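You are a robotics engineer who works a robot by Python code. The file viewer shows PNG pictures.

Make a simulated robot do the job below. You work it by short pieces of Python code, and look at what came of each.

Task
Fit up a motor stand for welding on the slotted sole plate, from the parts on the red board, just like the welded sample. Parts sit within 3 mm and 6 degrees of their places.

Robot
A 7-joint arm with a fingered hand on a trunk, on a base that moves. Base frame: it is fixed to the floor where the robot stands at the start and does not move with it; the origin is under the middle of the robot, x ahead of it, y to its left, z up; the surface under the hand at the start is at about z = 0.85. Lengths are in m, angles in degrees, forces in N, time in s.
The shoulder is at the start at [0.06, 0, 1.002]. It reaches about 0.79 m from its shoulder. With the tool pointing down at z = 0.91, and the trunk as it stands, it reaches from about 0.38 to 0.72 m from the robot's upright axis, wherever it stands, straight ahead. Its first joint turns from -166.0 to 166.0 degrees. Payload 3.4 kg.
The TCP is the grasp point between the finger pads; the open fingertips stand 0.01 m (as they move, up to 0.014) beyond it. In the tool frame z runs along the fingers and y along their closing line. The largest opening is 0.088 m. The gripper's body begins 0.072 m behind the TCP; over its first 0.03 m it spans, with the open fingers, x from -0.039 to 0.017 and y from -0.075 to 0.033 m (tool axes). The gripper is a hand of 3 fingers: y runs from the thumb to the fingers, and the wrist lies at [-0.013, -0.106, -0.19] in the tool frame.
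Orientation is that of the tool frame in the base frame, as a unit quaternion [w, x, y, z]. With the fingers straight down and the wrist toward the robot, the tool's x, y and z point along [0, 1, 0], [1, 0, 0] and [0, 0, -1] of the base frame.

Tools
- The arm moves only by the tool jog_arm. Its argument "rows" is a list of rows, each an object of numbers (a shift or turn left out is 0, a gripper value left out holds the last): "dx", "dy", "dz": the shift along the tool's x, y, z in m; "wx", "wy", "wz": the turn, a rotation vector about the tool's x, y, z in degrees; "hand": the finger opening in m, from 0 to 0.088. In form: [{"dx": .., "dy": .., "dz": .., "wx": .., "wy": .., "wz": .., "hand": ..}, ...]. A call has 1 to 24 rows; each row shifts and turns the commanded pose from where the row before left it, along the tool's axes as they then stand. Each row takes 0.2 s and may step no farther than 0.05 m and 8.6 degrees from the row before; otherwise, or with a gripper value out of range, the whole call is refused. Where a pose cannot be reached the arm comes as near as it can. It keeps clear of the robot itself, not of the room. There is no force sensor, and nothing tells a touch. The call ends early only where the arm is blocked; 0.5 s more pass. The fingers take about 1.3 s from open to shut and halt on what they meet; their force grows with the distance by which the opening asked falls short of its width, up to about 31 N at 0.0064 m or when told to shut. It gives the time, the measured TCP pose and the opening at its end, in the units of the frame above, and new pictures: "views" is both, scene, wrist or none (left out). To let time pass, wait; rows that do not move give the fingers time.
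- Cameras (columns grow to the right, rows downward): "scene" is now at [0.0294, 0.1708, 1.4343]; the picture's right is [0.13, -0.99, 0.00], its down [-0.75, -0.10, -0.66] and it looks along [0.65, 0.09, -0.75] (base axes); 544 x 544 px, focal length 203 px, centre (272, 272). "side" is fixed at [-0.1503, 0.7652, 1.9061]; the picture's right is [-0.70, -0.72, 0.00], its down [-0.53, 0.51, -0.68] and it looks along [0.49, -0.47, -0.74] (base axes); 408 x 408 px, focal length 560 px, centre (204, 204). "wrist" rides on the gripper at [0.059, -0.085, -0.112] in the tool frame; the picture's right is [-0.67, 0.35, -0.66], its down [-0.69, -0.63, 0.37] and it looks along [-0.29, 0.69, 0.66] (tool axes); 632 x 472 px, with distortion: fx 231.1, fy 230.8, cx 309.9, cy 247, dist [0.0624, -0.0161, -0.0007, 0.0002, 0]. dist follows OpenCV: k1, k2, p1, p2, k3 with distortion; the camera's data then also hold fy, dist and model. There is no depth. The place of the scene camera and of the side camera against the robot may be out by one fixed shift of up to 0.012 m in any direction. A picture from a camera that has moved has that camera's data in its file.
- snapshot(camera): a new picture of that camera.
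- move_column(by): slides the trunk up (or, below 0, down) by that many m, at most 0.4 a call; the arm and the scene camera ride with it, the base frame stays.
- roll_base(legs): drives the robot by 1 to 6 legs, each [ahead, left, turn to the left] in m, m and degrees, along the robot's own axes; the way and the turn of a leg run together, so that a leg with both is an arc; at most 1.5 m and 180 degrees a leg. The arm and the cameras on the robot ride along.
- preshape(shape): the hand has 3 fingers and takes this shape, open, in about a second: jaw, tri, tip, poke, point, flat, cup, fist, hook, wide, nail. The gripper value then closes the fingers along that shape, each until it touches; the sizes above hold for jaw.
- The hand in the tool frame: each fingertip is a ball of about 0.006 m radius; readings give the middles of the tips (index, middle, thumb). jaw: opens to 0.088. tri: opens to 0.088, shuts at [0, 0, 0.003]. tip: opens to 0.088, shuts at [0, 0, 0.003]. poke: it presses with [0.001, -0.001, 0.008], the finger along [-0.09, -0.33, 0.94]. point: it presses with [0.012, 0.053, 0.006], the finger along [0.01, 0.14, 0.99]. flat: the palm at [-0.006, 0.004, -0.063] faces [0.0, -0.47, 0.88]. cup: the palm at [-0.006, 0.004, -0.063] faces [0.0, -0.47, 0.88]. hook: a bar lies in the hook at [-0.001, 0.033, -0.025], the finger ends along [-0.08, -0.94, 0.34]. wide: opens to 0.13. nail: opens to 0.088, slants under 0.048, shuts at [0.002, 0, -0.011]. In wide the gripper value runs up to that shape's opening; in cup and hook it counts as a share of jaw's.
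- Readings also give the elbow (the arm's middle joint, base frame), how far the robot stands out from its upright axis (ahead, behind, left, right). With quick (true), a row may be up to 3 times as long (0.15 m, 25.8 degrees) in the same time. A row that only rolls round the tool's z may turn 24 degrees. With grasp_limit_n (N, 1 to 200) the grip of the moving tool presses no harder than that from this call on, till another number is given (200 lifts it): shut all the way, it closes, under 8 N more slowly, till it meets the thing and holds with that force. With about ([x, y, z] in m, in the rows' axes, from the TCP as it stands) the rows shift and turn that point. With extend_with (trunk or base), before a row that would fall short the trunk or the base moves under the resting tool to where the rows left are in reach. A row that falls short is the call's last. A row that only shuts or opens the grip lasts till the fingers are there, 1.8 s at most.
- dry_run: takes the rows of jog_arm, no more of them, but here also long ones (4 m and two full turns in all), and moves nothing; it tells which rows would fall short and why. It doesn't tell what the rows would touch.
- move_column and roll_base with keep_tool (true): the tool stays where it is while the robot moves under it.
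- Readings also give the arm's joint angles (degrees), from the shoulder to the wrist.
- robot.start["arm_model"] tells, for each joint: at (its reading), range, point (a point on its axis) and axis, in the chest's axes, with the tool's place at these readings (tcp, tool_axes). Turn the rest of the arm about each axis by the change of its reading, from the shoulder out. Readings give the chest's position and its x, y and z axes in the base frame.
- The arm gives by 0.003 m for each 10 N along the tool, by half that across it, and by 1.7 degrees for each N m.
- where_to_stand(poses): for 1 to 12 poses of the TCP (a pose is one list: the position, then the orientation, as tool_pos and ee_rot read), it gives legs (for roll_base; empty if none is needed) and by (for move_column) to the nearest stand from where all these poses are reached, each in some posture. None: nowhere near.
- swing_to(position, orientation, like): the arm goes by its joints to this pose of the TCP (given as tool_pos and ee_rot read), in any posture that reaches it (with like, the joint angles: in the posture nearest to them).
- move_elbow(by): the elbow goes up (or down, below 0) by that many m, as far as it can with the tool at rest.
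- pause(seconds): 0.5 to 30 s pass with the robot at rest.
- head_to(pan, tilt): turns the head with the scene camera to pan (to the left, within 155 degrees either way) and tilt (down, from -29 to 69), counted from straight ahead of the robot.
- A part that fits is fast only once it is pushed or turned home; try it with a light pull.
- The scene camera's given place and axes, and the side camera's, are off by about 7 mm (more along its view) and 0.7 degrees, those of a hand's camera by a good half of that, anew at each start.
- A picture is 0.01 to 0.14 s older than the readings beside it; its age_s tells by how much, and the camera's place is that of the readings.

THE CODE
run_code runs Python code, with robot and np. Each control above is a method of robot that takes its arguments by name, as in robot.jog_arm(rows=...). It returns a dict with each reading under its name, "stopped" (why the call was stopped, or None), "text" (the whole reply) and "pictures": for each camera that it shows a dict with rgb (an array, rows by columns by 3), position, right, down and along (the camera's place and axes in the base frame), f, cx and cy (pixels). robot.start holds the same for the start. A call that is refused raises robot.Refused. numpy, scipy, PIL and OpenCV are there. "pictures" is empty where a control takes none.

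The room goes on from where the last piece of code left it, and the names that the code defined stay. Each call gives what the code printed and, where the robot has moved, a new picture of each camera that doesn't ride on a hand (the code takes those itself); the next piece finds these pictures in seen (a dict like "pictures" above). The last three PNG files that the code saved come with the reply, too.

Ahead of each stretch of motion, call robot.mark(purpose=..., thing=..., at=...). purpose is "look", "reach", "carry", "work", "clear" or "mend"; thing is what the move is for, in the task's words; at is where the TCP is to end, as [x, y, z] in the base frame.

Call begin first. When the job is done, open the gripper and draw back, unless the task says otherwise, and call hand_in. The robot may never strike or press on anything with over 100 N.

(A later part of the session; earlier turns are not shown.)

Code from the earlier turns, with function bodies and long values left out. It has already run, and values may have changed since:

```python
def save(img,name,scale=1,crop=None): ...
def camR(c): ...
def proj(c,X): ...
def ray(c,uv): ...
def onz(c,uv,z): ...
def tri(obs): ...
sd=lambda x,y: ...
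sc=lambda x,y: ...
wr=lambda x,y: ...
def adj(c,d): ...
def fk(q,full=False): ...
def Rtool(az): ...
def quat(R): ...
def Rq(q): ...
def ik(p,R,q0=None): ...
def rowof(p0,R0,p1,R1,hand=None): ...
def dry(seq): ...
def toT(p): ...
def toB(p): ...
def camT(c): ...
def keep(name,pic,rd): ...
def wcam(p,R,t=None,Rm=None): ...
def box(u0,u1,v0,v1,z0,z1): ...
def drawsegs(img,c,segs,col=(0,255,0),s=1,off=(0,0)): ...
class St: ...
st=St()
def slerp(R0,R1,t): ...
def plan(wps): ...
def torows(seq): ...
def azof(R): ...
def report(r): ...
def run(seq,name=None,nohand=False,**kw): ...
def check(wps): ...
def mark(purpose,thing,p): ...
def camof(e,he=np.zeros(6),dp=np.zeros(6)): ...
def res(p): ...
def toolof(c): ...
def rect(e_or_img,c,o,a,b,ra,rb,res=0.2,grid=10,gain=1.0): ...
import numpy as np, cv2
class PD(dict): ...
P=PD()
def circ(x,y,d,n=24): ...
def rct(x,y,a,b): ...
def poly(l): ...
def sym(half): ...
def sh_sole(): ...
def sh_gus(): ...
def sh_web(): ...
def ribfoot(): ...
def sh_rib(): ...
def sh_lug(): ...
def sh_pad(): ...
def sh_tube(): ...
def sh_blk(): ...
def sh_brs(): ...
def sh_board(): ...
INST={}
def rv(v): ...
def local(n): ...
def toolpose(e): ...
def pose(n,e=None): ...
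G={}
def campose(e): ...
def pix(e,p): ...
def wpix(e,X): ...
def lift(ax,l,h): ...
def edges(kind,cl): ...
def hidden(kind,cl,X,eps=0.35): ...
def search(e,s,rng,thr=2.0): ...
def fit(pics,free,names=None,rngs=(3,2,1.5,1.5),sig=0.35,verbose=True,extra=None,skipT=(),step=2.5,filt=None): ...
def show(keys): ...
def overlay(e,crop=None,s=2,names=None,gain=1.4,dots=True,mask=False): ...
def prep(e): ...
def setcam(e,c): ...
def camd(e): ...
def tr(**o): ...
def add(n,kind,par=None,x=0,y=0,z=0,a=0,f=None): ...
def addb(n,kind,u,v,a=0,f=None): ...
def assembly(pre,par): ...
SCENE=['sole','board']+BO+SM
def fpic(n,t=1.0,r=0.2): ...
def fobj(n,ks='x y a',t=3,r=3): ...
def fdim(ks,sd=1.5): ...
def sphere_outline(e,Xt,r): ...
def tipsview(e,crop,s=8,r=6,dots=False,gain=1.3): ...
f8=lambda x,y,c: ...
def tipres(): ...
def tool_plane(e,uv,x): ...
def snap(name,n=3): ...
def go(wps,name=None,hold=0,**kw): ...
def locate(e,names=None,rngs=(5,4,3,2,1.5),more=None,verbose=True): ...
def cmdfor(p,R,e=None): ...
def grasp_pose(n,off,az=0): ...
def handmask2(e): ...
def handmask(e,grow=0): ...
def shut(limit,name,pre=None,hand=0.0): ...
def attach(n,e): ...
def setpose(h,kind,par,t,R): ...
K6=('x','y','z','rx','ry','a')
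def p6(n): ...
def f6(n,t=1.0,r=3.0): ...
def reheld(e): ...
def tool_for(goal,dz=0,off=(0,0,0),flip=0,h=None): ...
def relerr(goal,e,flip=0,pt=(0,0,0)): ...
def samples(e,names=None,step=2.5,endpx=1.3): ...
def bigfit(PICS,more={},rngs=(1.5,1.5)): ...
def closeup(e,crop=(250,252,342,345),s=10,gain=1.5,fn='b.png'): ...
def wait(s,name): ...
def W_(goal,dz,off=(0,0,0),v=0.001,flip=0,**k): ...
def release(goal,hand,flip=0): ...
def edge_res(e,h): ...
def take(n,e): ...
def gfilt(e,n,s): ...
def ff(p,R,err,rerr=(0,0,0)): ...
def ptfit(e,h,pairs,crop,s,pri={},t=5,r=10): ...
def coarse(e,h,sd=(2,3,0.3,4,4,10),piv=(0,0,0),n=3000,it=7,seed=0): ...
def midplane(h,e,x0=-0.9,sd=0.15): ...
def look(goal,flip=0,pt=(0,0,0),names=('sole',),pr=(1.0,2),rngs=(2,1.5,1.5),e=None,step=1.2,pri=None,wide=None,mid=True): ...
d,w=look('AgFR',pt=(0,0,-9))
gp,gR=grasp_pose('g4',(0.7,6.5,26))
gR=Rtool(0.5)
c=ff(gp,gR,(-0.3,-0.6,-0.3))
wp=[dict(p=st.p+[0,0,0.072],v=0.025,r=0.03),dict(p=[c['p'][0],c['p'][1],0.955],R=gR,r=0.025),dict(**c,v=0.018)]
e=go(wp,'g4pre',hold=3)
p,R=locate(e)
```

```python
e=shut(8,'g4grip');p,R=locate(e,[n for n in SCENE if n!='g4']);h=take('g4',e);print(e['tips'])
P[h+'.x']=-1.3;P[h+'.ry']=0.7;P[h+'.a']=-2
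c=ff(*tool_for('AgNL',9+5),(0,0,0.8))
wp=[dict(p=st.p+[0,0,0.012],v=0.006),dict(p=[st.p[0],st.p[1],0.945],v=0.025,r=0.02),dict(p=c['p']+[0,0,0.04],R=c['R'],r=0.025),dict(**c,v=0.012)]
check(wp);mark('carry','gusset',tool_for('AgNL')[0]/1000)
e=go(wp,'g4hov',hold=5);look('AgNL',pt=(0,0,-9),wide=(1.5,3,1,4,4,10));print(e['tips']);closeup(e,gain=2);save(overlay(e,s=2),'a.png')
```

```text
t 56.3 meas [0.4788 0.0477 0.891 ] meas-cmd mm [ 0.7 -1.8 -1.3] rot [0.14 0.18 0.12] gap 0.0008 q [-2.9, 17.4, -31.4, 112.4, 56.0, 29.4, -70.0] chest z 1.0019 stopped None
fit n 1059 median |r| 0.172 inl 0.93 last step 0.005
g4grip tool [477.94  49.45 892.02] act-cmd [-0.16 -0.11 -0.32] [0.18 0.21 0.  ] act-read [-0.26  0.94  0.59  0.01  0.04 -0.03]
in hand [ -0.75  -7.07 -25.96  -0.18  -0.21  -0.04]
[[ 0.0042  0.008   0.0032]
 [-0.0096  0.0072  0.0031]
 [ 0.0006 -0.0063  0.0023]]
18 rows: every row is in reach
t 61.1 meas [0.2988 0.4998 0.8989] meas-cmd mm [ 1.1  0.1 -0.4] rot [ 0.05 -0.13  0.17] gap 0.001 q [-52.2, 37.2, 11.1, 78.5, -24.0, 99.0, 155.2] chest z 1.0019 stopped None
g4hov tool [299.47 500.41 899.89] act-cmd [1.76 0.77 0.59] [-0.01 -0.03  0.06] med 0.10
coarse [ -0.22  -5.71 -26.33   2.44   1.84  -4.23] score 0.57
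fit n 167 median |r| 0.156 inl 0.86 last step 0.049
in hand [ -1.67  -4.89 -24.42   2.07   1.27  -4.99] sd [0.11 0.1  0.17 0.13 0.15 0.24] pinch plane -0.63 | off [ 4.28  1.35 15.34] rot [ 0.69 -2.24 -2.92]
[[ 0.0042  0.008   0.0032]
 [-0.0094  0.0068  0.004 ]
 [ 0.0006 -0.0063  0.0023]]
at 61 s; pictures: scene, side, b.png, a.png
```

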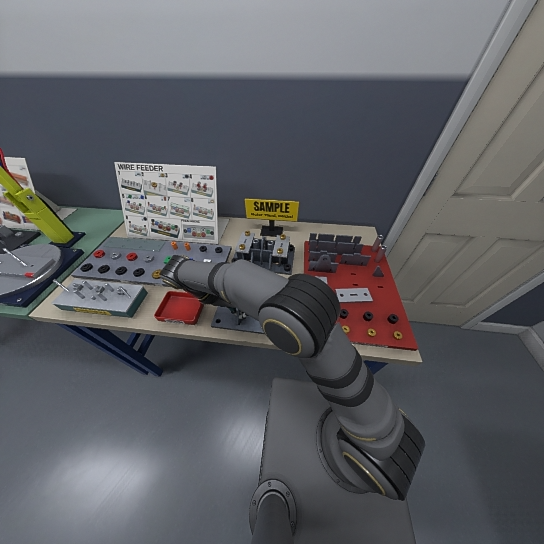

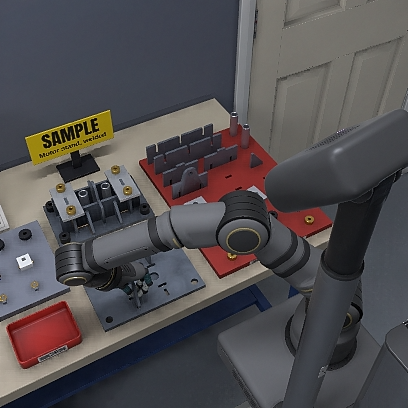

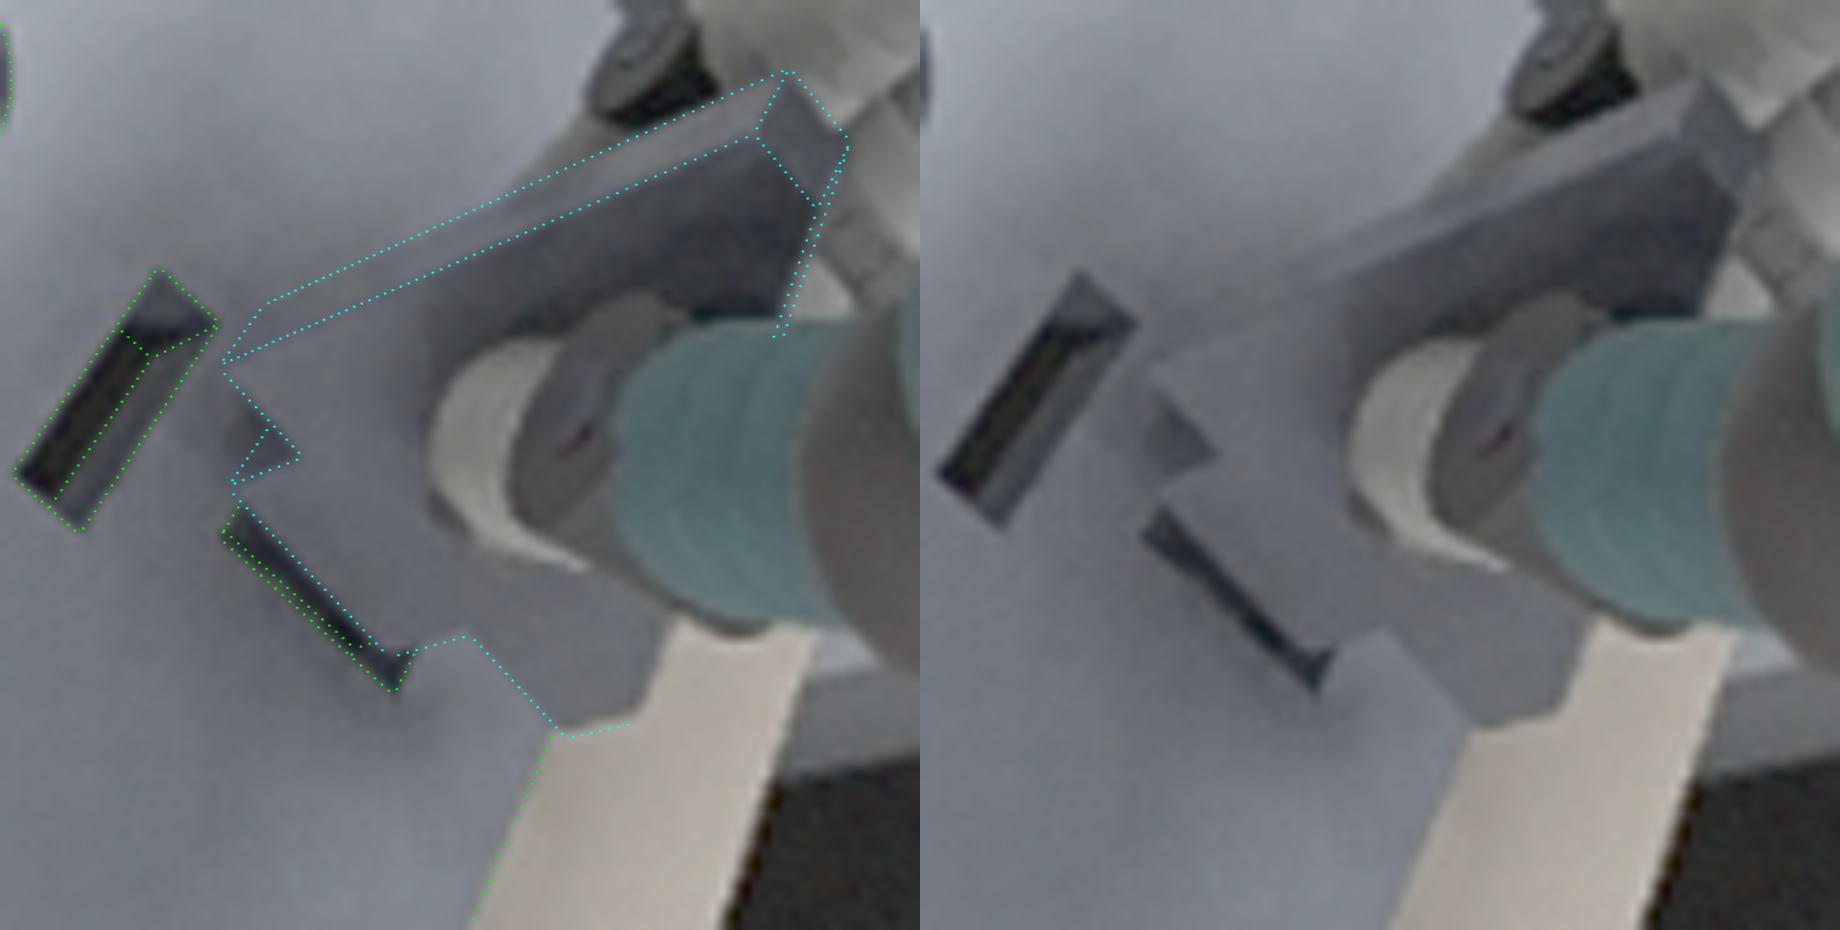

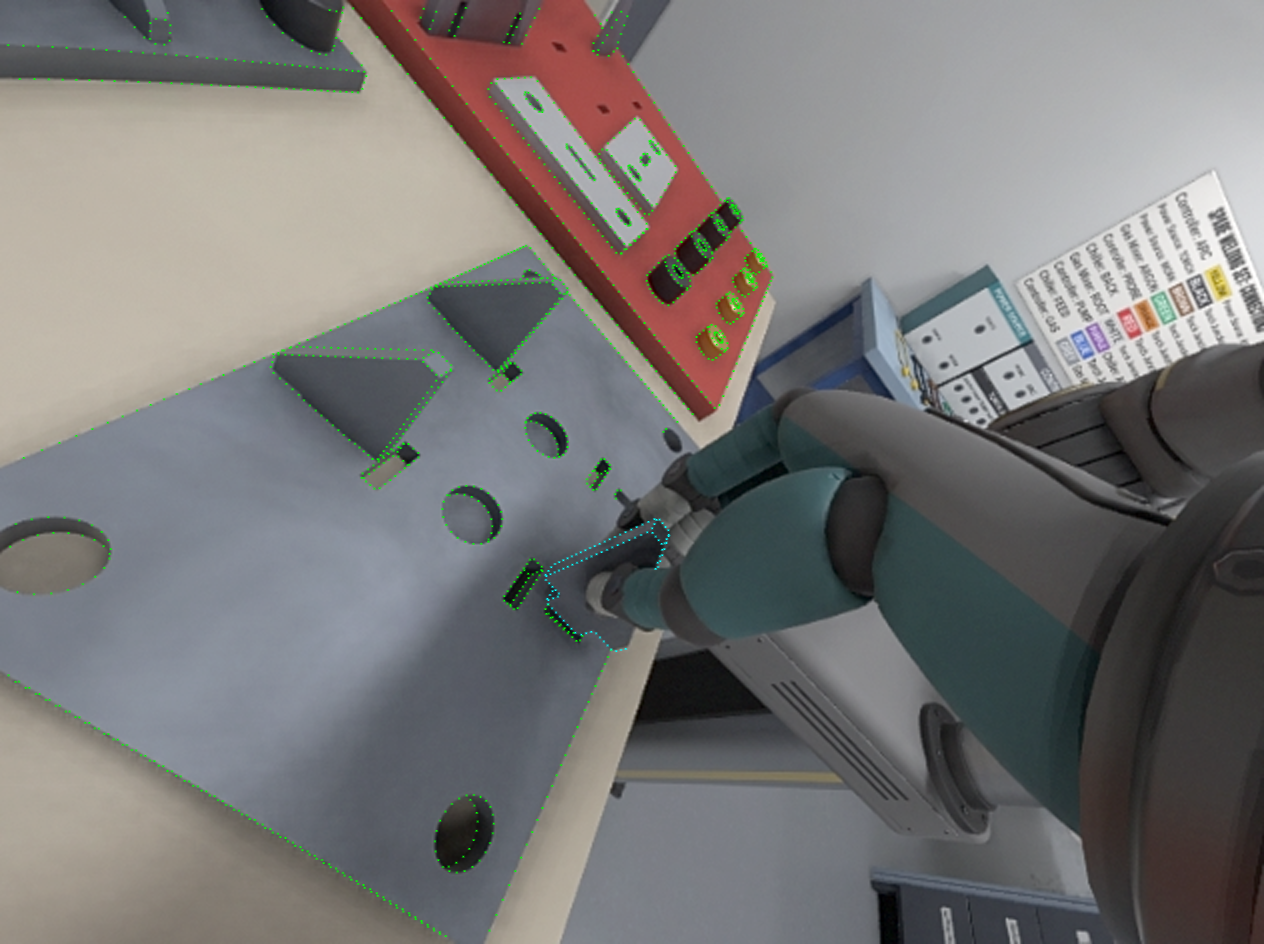

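```python
def midplane(h,e,x0=None,sd=0.35):
    T=e['tips']*1000;k=np.clip((T[2,0]-T[1,0])/(T[0,0]-T[1,0]),0,1)
    q=np.array([(T[0,1]*k+T[1,1]*(1-k)+T[2,1])/2 if x0=='tips' else x0,T[2,0],-2.5])
    def f():
        t,R=local(h);return [(q-t)@R[:,0]/sd]
    return f
st.mid='tips';st.pri={}
look('AgNL',pt=(0,0,-9),mid=False,rngs=(1.5,)*5)
st.pri={'z':(-25.8,0.3)};look('AgNL',pt=(0,0,-9))
e=go([W_('AgNL',9+1.3,v=0.003)],'g4al',hold=5)
d,w=look('AgNL',pt=(0,0,-9),wide=(1,2,1,3,3,6));print(e['tips']);closeup(e,gain=1.5)
```

```text
g4hov tool [299.47 500.41 899.89] act-cmd [1.76 0.77 0.59] [-0.01 -0.03  0.05] med 0.10
fit n 168 median |r| 0.112 inl 0.89 last step 0.070
in hand [ -0.59  -5.5  -26.11   2.48   2.13  -4.82] sd [0.25 0.19 0.4  0.13 0.24 0.22] pinch plane 0.88 | off [ 3.77  0.37 13.67] rot [ 1.58 -2.6  -2.75]
g4hov tool [299.47 500.41 899.89] act-cmd [1.76 0.77 0.59] [-0.01 -0.03  0.05] med 0.10
fit n 168 median |r| 0.121 inl 0.88 last step 0.025
in hand [ -0.65  -5.48 -26.02   2.44   2.07  -4.84] sd [0.14 0.11 0.21 0.12 0.16 0.22] pinch plane 0.79 | off [ 3.78  0.42 13.76] rot [ 1.52 -2.56 -2.76]
t 62.6 meas [0.2949 0.5001 0.8956] meas-cmd mm [-0.6 -0.4  0. ] rot [-0.14 -0.04 -0.08] gap 0.0018 q [-52.3, 38.6, 11.5, 77.5, -24.4, 100.4, 152.2] chest z 1.0019 stopped None
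g4al tool [295.3  500.54 895.9 ] act-cmd [-0.19  0.1   0.32] [-0.1  -0.03 -0.18] med 0.10
coarse [  0.01  -6.9  -26.41   0.7    1.68  -3.35] score 0.57
fit n 154 median |r| 0.121 inl 0.90 last step 0.012
in hand [ -0.57  -6.53 -25.91   0.87   1.78  -4.35] sd [0.14 0.11 0.21 0.12 0.17 0.22] pinch plane 0.72 | off [-3.22 -0.96 10.19] rot [-0.5   1.54  0.23]
[[ 0.0042  0.008   0.0032]
 [-0.0101  0.007   0.0028]
 [ 0.0006 -0.0063  0.0023]]
at 63 s; pictures: scene, side, b.png
```

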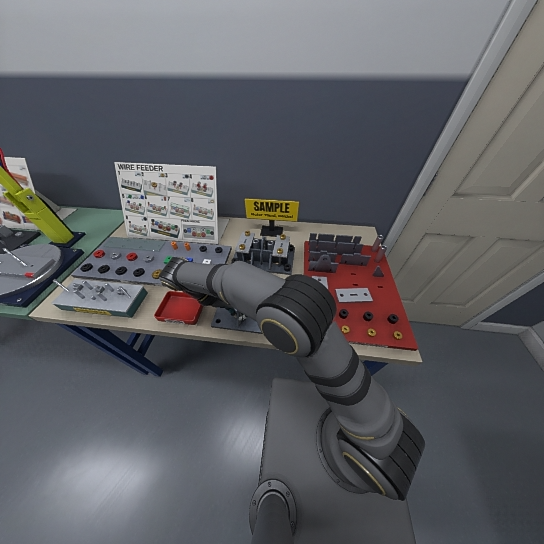

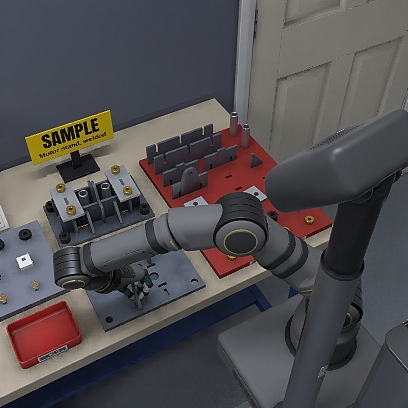

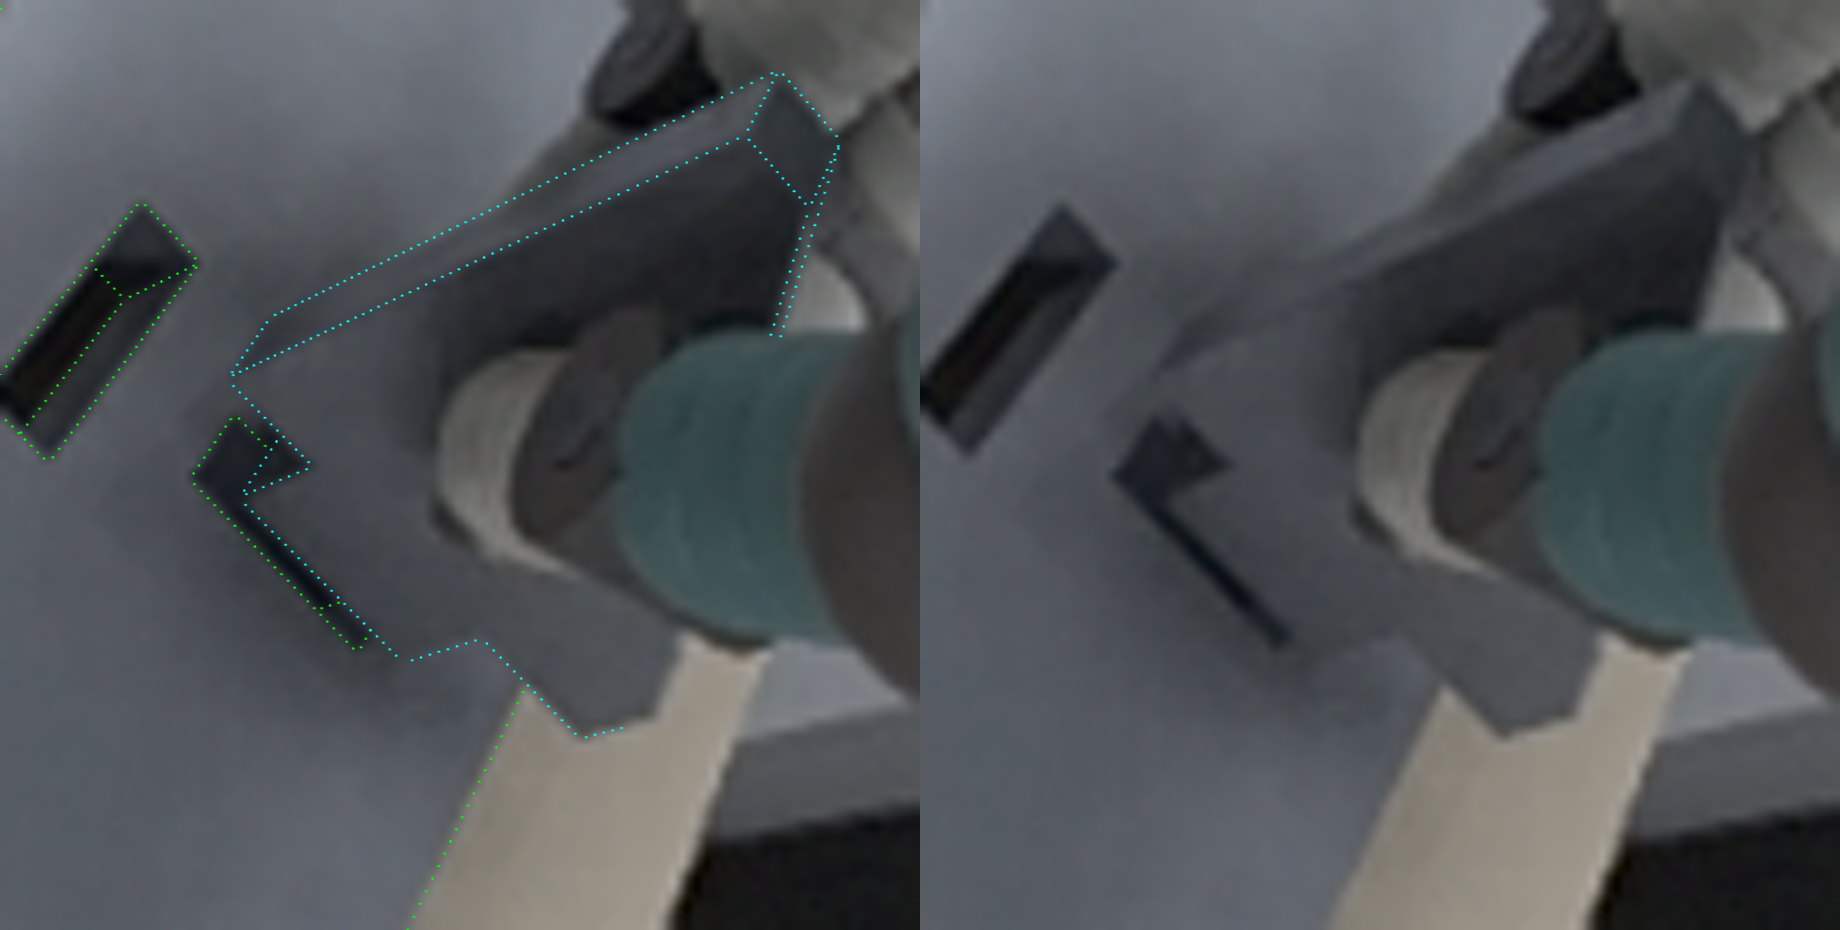

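```python
def nudge(goal,dz,pt,flip=0,gain=0.75,rgain=1.0,v=0.002,off=(0,0,0),rdead=0.0):
    """waypoint that takes most of the measured error out, turning about the point pt of the part"""
    e=st.e;d,w=relerr(goal,e,flip,pt);Rs=pose('sole')[1];d=d-np.array(off,float)
    th,Rh=pose(st.held,e);q=th+Rh@np.array(pt,float);p,R=toolpose(e)
    w=np.where(np.abs(w)>rdead,w,0);Rx=rv(-Rs@w*rgain);lat=-d[:2];n=np.linalg.norm(lat)
    lat=lat*max(gain,1-0.9/max(n,1e-6))
    dp=q+Rx@(p-q)-p+Rs@np.array([lat[0],lat[1],dz-d[2]])
    return dict(p=e['cmd'][0]+dp/1000,R=Rx@e['cmd'][1],v=v)
def lineup(goal,depth,pt,tol=(0.35,0.35),rtol=(2,2,1.2),flip=0,n=3,above=0.9,name='al',rdead=0.5,**lk):
    d,w=relerr(goal,st.e,flip,pt)
    for i in range(n):
        if (np.abs(d[:2])<tol).all() and (np.abs(w)<rtol).all() and d[2]<depth+above+1.0: return True
        go([nudge(goal,depth+above,pt,flip,rdead=rdead)],name,hold=4);d,w=look(goal,flip,pt,**lk)
    return bool((np.abs(d[:2])<tol).all() and (np.abs(w)<rtol).all())
def enter(goal,depth,pt,flip=0,deep=3,name='in',**lk):
    a=nudge(goal,depth+0.1,pt,flip,gain=0.8,rgain=0,v=0.0007)
    go([a,dict(p=a['p']-[0,0,deep/1000],v=0.001)],name,hold=2);return look(goal,flip,pt,**lk)
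GW=dict(wide=(1,2,1,3,3,6))
if lineup('AgNL',9,(0,0,-9),tol=(0.6,0.6),name='g4al',**GW):
    mark('work','gusset',tool_for('AgNL')[0]/1000);enter('AgNL',9,(0,0,-9),name='g4in',**GW)
closeup(st.e)
```

```text
t 63.7 meas [0.2958 0.503  0.8946] meas-cmd mm [-1.2  1.9 -0.9] rot [ 0.    0.12 -0.06] gap 0.0018 q [-52.9, 38.3, 11.3, 78.0, -25.0, 99.7, 153.4] chest z 1.0019 stopped None
g4al_2 tool [296.18 501.67 895.43] act-cmd [-0.8   0.53 -0.05] [ 0.07  0.   -0.19] med 0.10
coarse [  0.07  -6.88 -26.39   0.73   1.52  -3.65] score 0.51
fit n 145 median |r| 0.123 inl 0.86 last step 0.010
in hand [ -0.57  -6.58 -25.89   0.81   1.78  -4.36] sd [0.14 0.12 0.21 0.13 0.21 0.24] pinch plane 0.72 | off [-1.49  0.28  9.55] rot [-0.35  0.09  0.2 ]
t 64.8 meas [0.2972 0.5008 0.8952] meas-cmd mm [-0.9 -0.1 -0.6] rot [ 0.    0.12 -0.06] gap 0.0018 q [-52.8, 38.5, 11.2, 77.6, -25.1, 99.8, 153.2] chest z 1.0019 stopped None
g4al_3 tool [298.03 501.88 895.73] act-cmd [-0.06  0.97 -0.1 ] [ 0.07  0.04 -0.2 ] med 0.10
coarse [ -0.08  -6.65 -26.49   1.09   1.83  -3.28] score 0.52
fit n 157 median |r| 0.131 inl 0.87 last step 0.020
in hand [ -0.57  -6.57 -25.88   0.81   1.78  -4.31] sd [0.14 0.11 0.21 0.12 0.2  0.23] pinch plane 0.72 | off [0.33 0.53 9.87] rot [-0.35  0.14  0.24]
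t 66.3 meas [0.2968 0.5016 0.8908] meas-cmd mm [-1.   1.1 -1.3] rot [ 0.    0.12 -0.06] gap 0.0018 q [-52.8, 38.6, 11.2, 78.3, -25.1, 99.1, 153.4] chest z 1.0019 stopped None
g4in tool [297.46 500.93 892.21] act-cmd [-0.36  0.43  0.15] [ 0.08  0.02 -0.19] med 0.09
coarse [  0.14  -6.96 -26.33   0.63   1.38  -3.71] score 0.46
fit n 134 median |r| 0.129 inl 0.84 last step 0.015
in hand [ -0.58  -6.61 -25.87   0.75   1.73  -4.48] sd [0.15 0.12 0.22 0.14 0.23 0.28] pinch plane 0.71 | off [-0.25 -0.44  6.35] rot [-0.4   0.17  0.08]
at 66 s; pictures: scene, side, b.png
```

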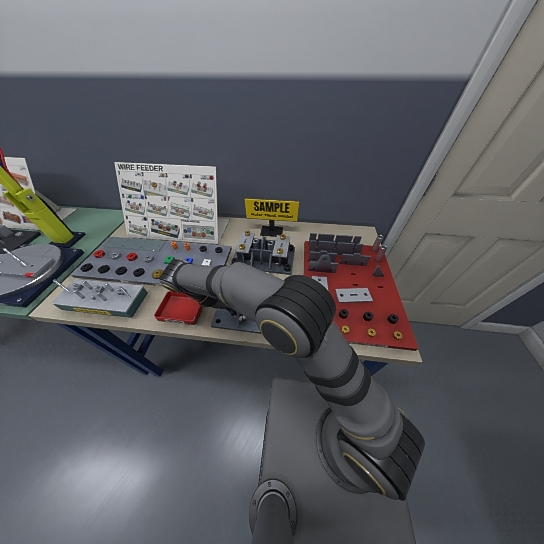

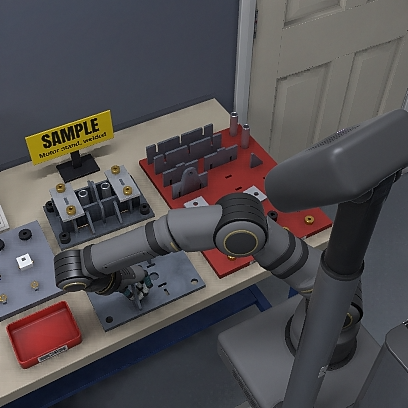

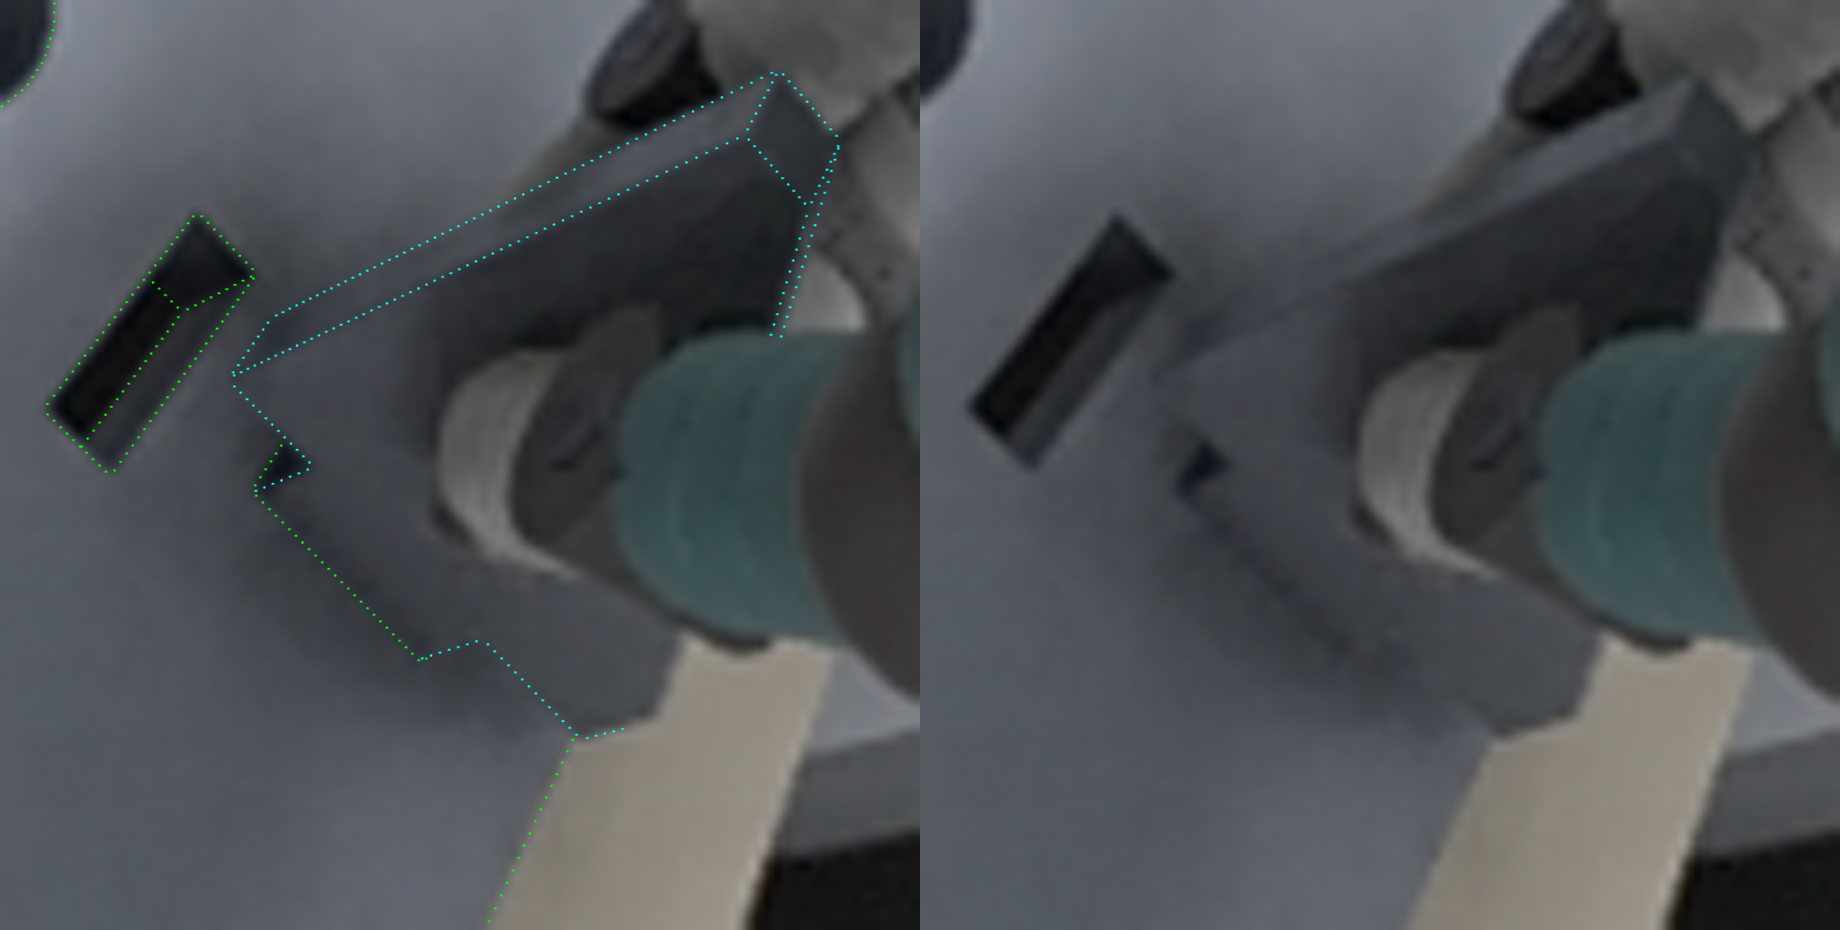

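```python
def home(goal,pt,flip=0,press=1.0,name='home',v=0.0025,**lk):
    a=nudge(goal,-press,pt,flip,gain=0.5,rgain=0,v=v);go([a],name,hold=1);return look(goal,flip,pt,**lk)
d,w=home('AgNL',(0,0,-9),name='g4home');assert d[2]<1.0
mark('clear','gusset',st.p+[0,0,0.06])
release('AgNL',0.02)
gp,gR=grasp_pose('g3',(0.3,6.5,26));gR=Rtool(0.5)
c=ff(gp,gR,(-0.1,-0.4,-0.3))
wp=[dict(p=st.p+[0,0,0.065],v=0.025,r=0.025),dict(p=[c['p'][0],c['p'][1],0.952],R=gR,r=0.025),dict(**c,v=0.018)]
check(wp);mark('reach','gusset',gp/1000)
sq=plan(wp);print(np.round([s[0]*1000 for s in sq])[3:15].tolist())
e=go(wp,'g3pre',hold=3);p,R=locate(e);print('to go',np.round(gp-p,2),e['tips'])
save(overlay(e,s=2),'a.png')
```

```text
t 67.2 meas [0.298  0.4994 0.8863] meas-cmd mm [ 0.  -1.3  1.6] rot [ 0.02  0.01 -0.06] gap 0.0018 q [-52.8, 39.2, 11.1, 78.5, -25.1, 98.4, 153.7] chest z 1.0019 stopped None
g4home tool [297.78 501.08 886.78] act-cmd [-0.18  0.36  2.07] [ 0.04  0.05 -0.19] med 0.10
fit n 117 median |r| 0.195 inl 0.83 last step 0.059
in hand [ -0.71  -6.63 -25.96   0.78   2.06  -4.32] sd [0.21 0.17 0.23 0.2  0.35 0.38] pinch plane 0.70 | off [ 0.01 -0.13  0.83] rot [-0.1   0.19  0.24]
t 68.6 meas [0.2969 0.5015 0.8849] meas-cmd mm [-1.   0.8  0.2] rot [-0.09 -0.01 -0.06] gap 0.0198 q [-52.8, 39.1, 11.1, 78.6, -25.1, 98.3, 153.7] chest z 1.0019 stopped None
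17 rows: every row is in reach
[[330.0, 439.0, 950.0], [349.0, 399.0, 950.0], [369.0, 360.0, 950.0], [389.0, 321.0, 951.0], [409.0, 282.0, 951.0], [429.0, 243.0, 951.0], [449.0, 204.0, 951.0], [469.0, 164.0, 951.0], [489.0, 125.0, 952.0], [509.0, 86.0, 952.0], [526.0, 52.0, 945.0], [528.0, 49.0, 927.0]]
t 72.8 meas [0.5261 0.047  0.8935] meas-cmd mm [-1.5 -2.3  1.2] rot [ 0.09 -0.07  0.12] gap 0.0198 q [17.5, 23.5, -6.0, 100.2, 38.2, 26.6, -53.2] chest z 1.0019 stopped None
fit n 970 median |r| 0.190 inl 0.88 last step 0.014
g3pre tool [527.1   48.37 894.23] act-cmd [-0.47 -0.93  1.89] [0.03 0.01 0.06] act-read [ 0.81  0.9   0.42 -0.08  0.05 -0.03]
to go [ 0.37  0.53 -2.19] [[ 0.0053  0.0163  0.0029]
 [-0.0098  0.0155  0.0026]
 [ 0.0003 -0.0158  0.0032]]
at 73 s; pictures: scene, side, a.png
```

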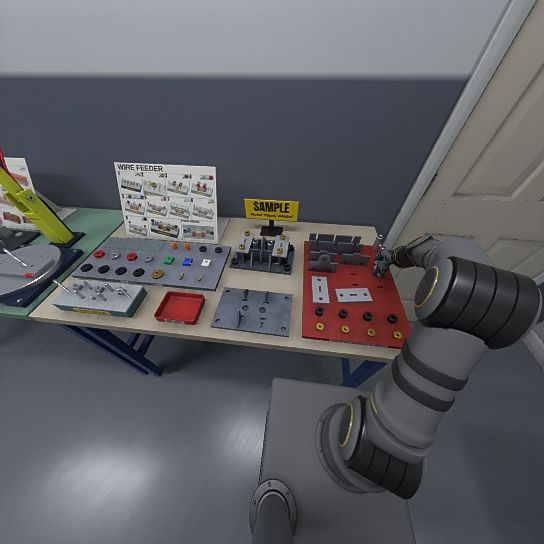

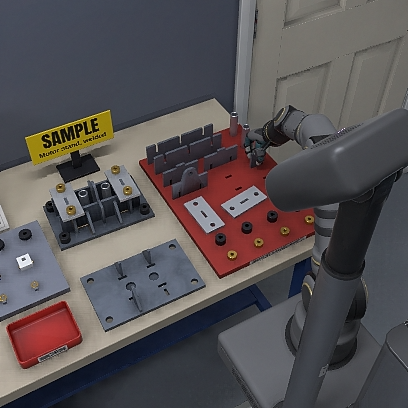

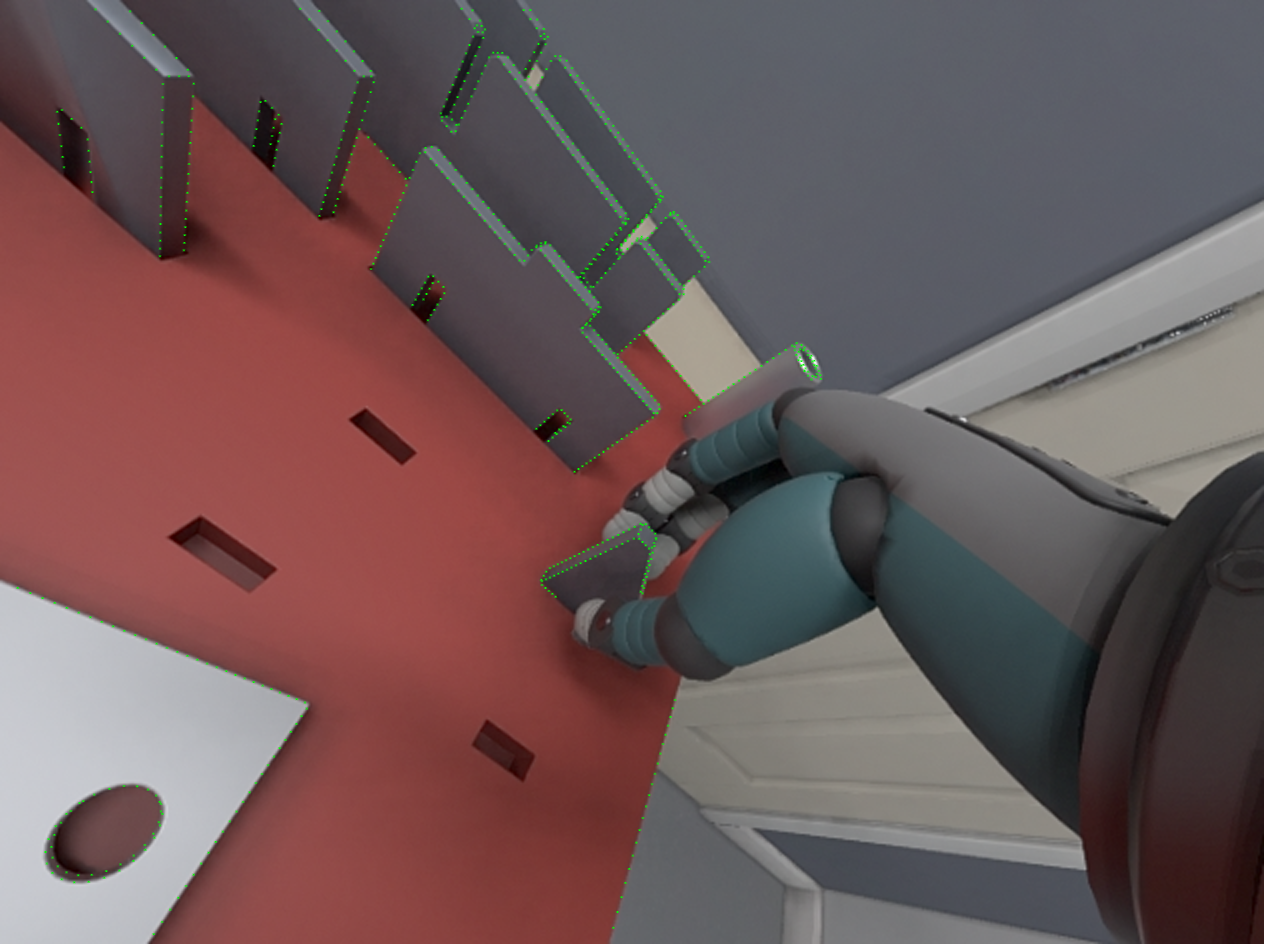

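```python
e=shut(8,'g3grip',dict(p=st.p+[0.0003,0.0008,-0.002]));p,R=locate(e,[n for n in SCENE if n!='g3']);h=take('g3',e);print(e['tips'])
st.pri={'z':(P[h+'.z']+0.1,0.3)};P[h+'.x']=-0.8;P[h+'.ry']=1.5;P[h+'.a']=-3.5;P[h+'.rx']=0.8;P[h+'.y']+=0.5
c=ff(*tool_for('AgNR',9+4),(0.7,0.6,0.5))
wp=[dict(p=st.p+[0,0,0.012],v=0.006),dict(p=[st.p[0]-0.004,st.p[1],0.94],v=0.025,r=0.02),dict(p=c['p']+[0,0,0.04],R=c['R'],r=0.025),dict(**c,v=0.012)]
check(wp);mark('carry','gusset',tool_for('AgNR')[0]/1000)
e=go(wp,'g3hov',hold=6);look('AgNR',pt=(0,0,-9),wide=(1.5,3,1,4,4,10),rngs=(2,1.5,1.5,1.5));print(e['tips']);closeup(e,gain=1.5);save(overlay(e,s=2),'a.png')
```

```text
t 74.7 meas [0.5276 0.048  0.8924] meas-cmd mm [-0.3 -2.1  2.1] rot [ 0.09 -0.07  0.12] gap 0.0009 q [17.6, 23.8, -5.8, 100.2, 38.4, 26.3, -53.4] chest z 1.0019 stopped None
fit n 880 median |r| 0.187 inl 0.90 last step 0.015
g3grip tool [527.66  49.09 891.47] act-cmd [-0.22 -1.    1.14] [0.04 0.02 0.06] act-read [ 0.26  0.43  0.03  0.05  0.05 -0.04]
in hand [ -0.49  -6.72 -25.43  -0.04  -0.02  -0.13]
[[ 0.005   0.0077  0.0031]
 [-0.0095  0.007   0.0035]
 [-0.0004 -0.0071  0.0027]]
18 rows: every row is in reach
t 79.6 meas [0.2947 0.4291 0.8956] meas-cmd mm [-0.7 -1.  -2.4] rot [0.26 0.   0.27] gap 0.001 q [-49.6, 24.8, 7.2, 98.1, -23.8, 90.4, 150.7] chest z 1.0016 stopped None
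g3hov tool [295.47 430.37 896.93] act-cmd [ 0.06  0.3  -1.02] [0.2  0.06 0.13] med 0.07
coarse [ -0.35  -6.23 -26.21   1.36   1.84  -3.58] score 0.58
fit n 164 median |r| 0.133 inl 0.96 last step 0.022
in hand [ -0.93  -6.02 -25.5    1.23   1.75  -4.44] sd [0.14 0.11 0.22 0.12 0.18 0.23] pinch plane 0.20 | off [-0.42 -0.02 11.41] rot [ 0.48 -0.35 -0.81]
[[ 0.005   0.0077  0.0031]
 [-0.0095  0.007   0.0035]
 [-0.001  -0.0073  0.0028]]
at 80 s; pictures: scene, side, b.png, a.png
```

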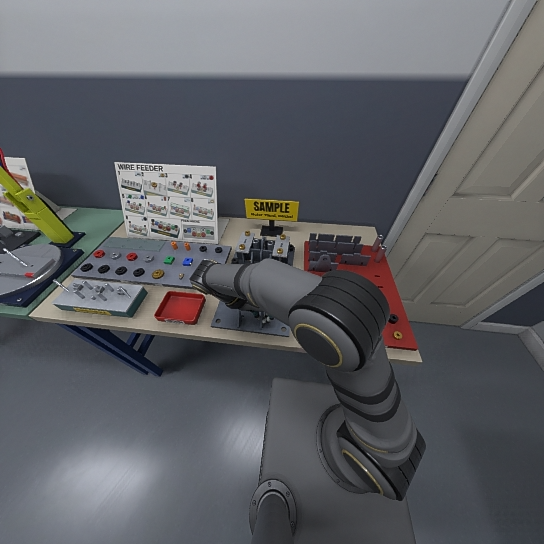

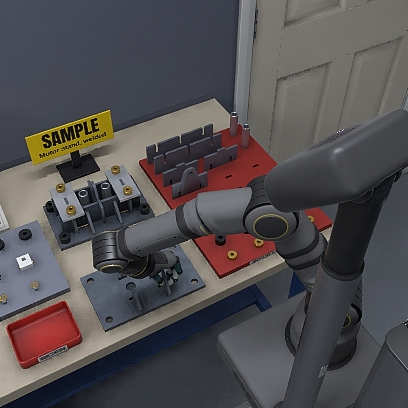

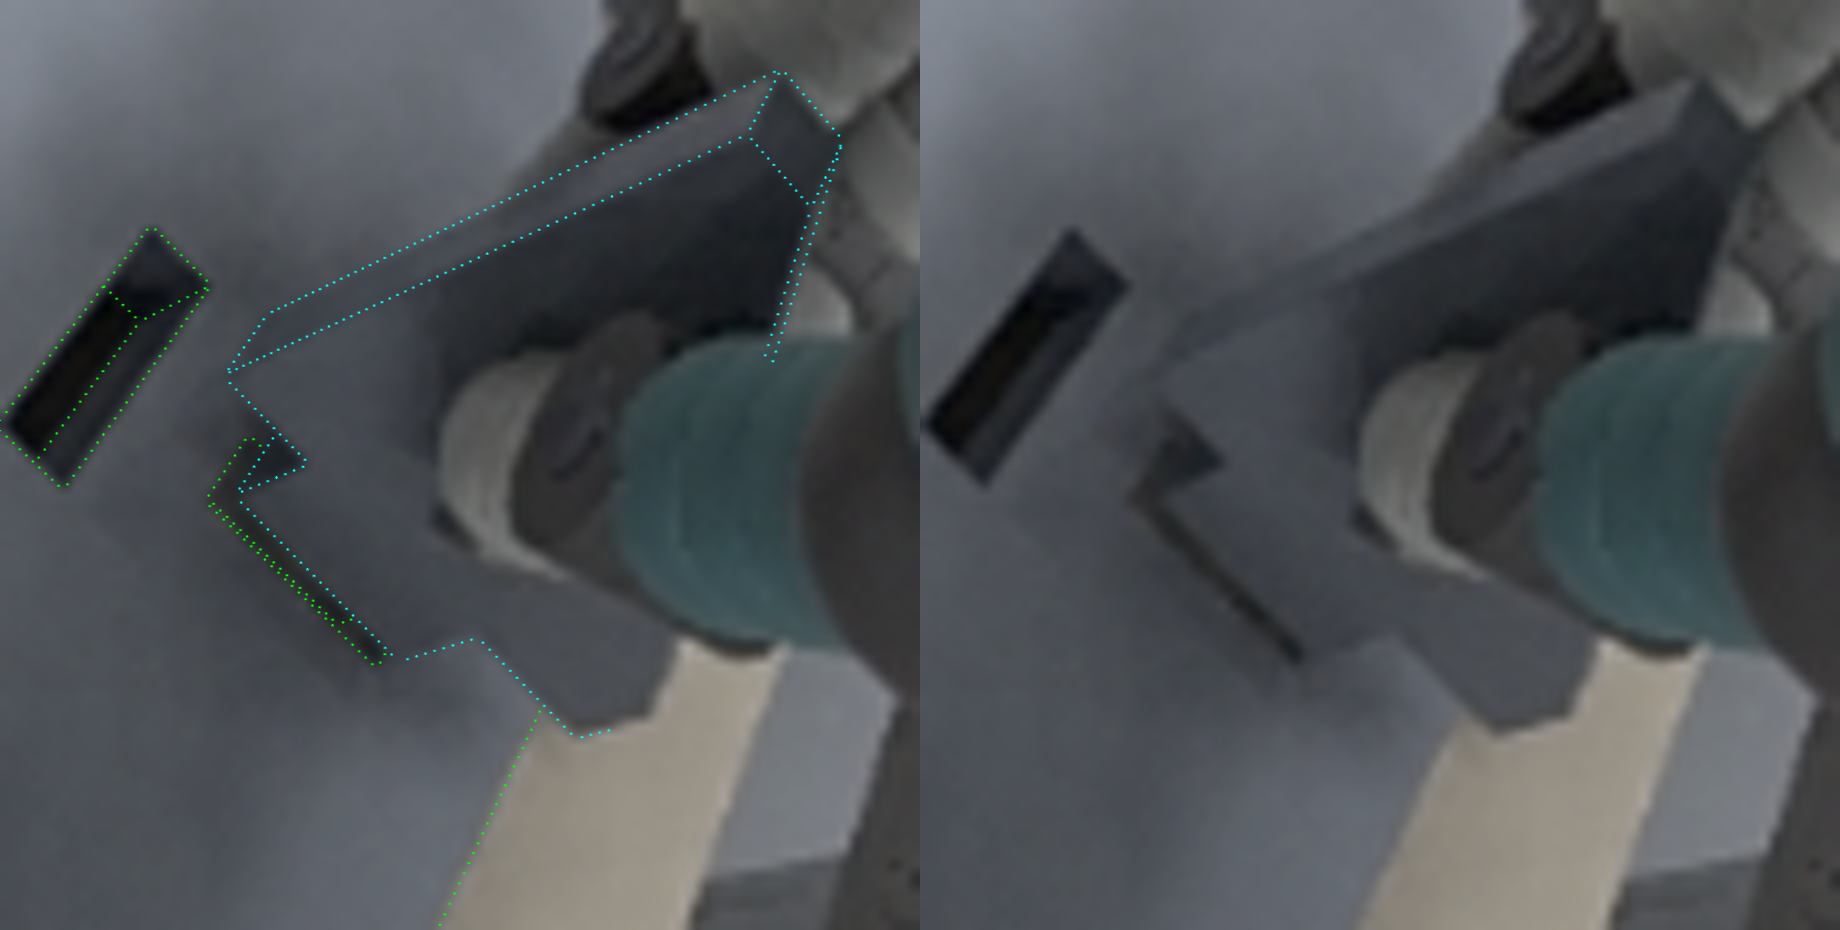

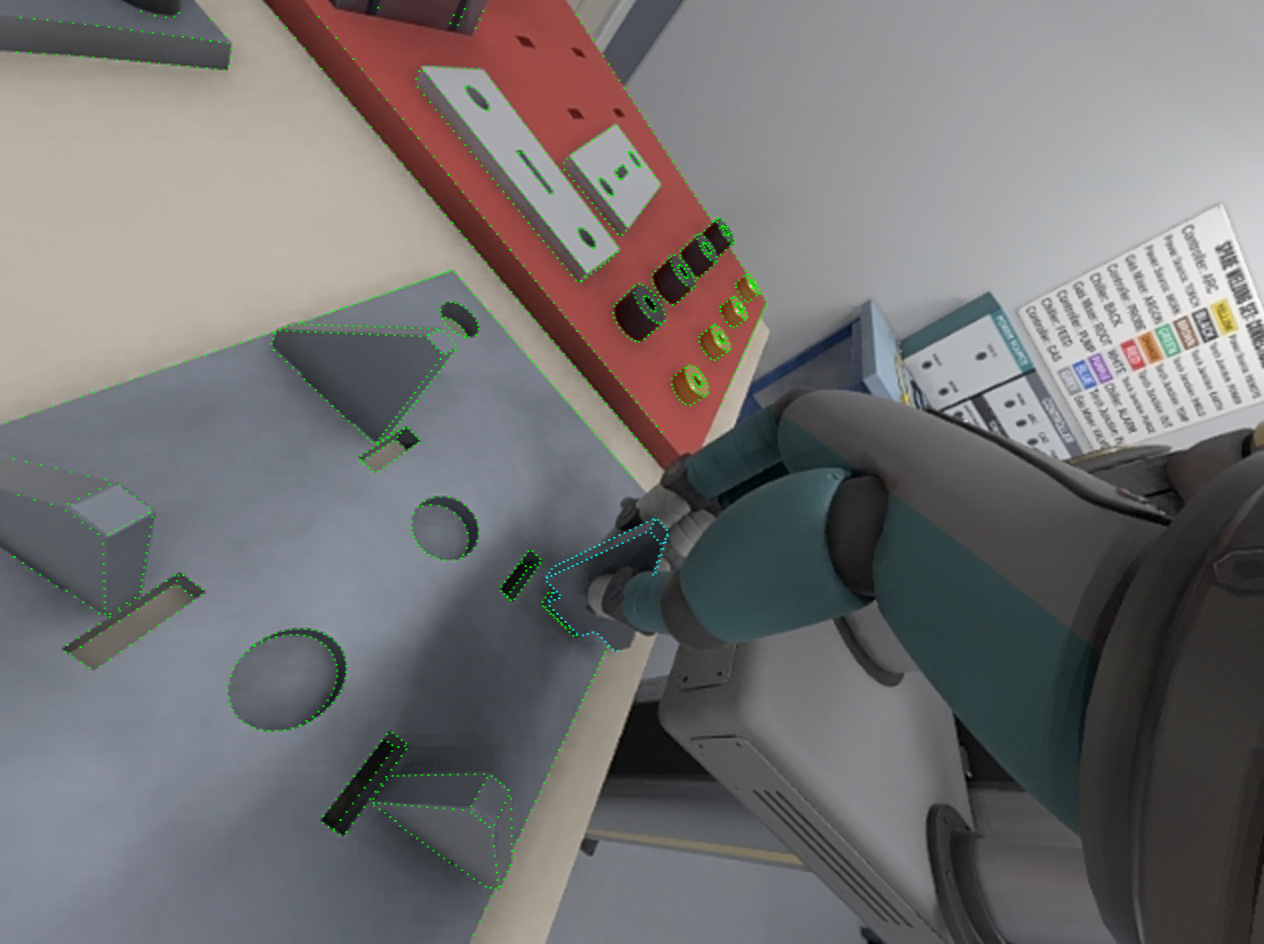

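```python
mark('work','gusset',tool_for('AgNR')[0]/1000)
d,w=enter('AgNR',9,(0,0,-9),name='g3in',**GW)
if d[2]<7.3 and np.abs(w).max()<2.5:
    d,w=home('AgNR',(0,0,-9),name='g3home')
closeup(st.e)
```

```text
t 81.5 meas [0.2945 0.4304 0.8938] meas-cmd mm [-1.2  0.3  1.2] rot [0.26 0.   0.27] gap 0.0 q [-49.6, 25.2, 7.2, 98.3, -23.8, 90.0, 150.9] chest z 1.0016 stopped None
g3in tool [295.45 430.7  893.69] act-cmd [-0.3   0.63  1.04] [0.21 0.04 0.12] med 0.08
coarse [  1.13  -6.06 -25.81   2.08   0.05   1.34] score 0.42
fit n 130 median |r| 0.132 inl 0.93 last step 0.122
in hand [ -0.82  -5.83 -25.46   2.03   0.31  -3.73] sd [0.16 0.13 0.23 0.16 0.21 0.31] pinch plane -0.32 | off [-0.1   0.    8.21] rot [-0.9  -1.26 -0.09]
at 82 s; pictures: scene, side, b.png
```

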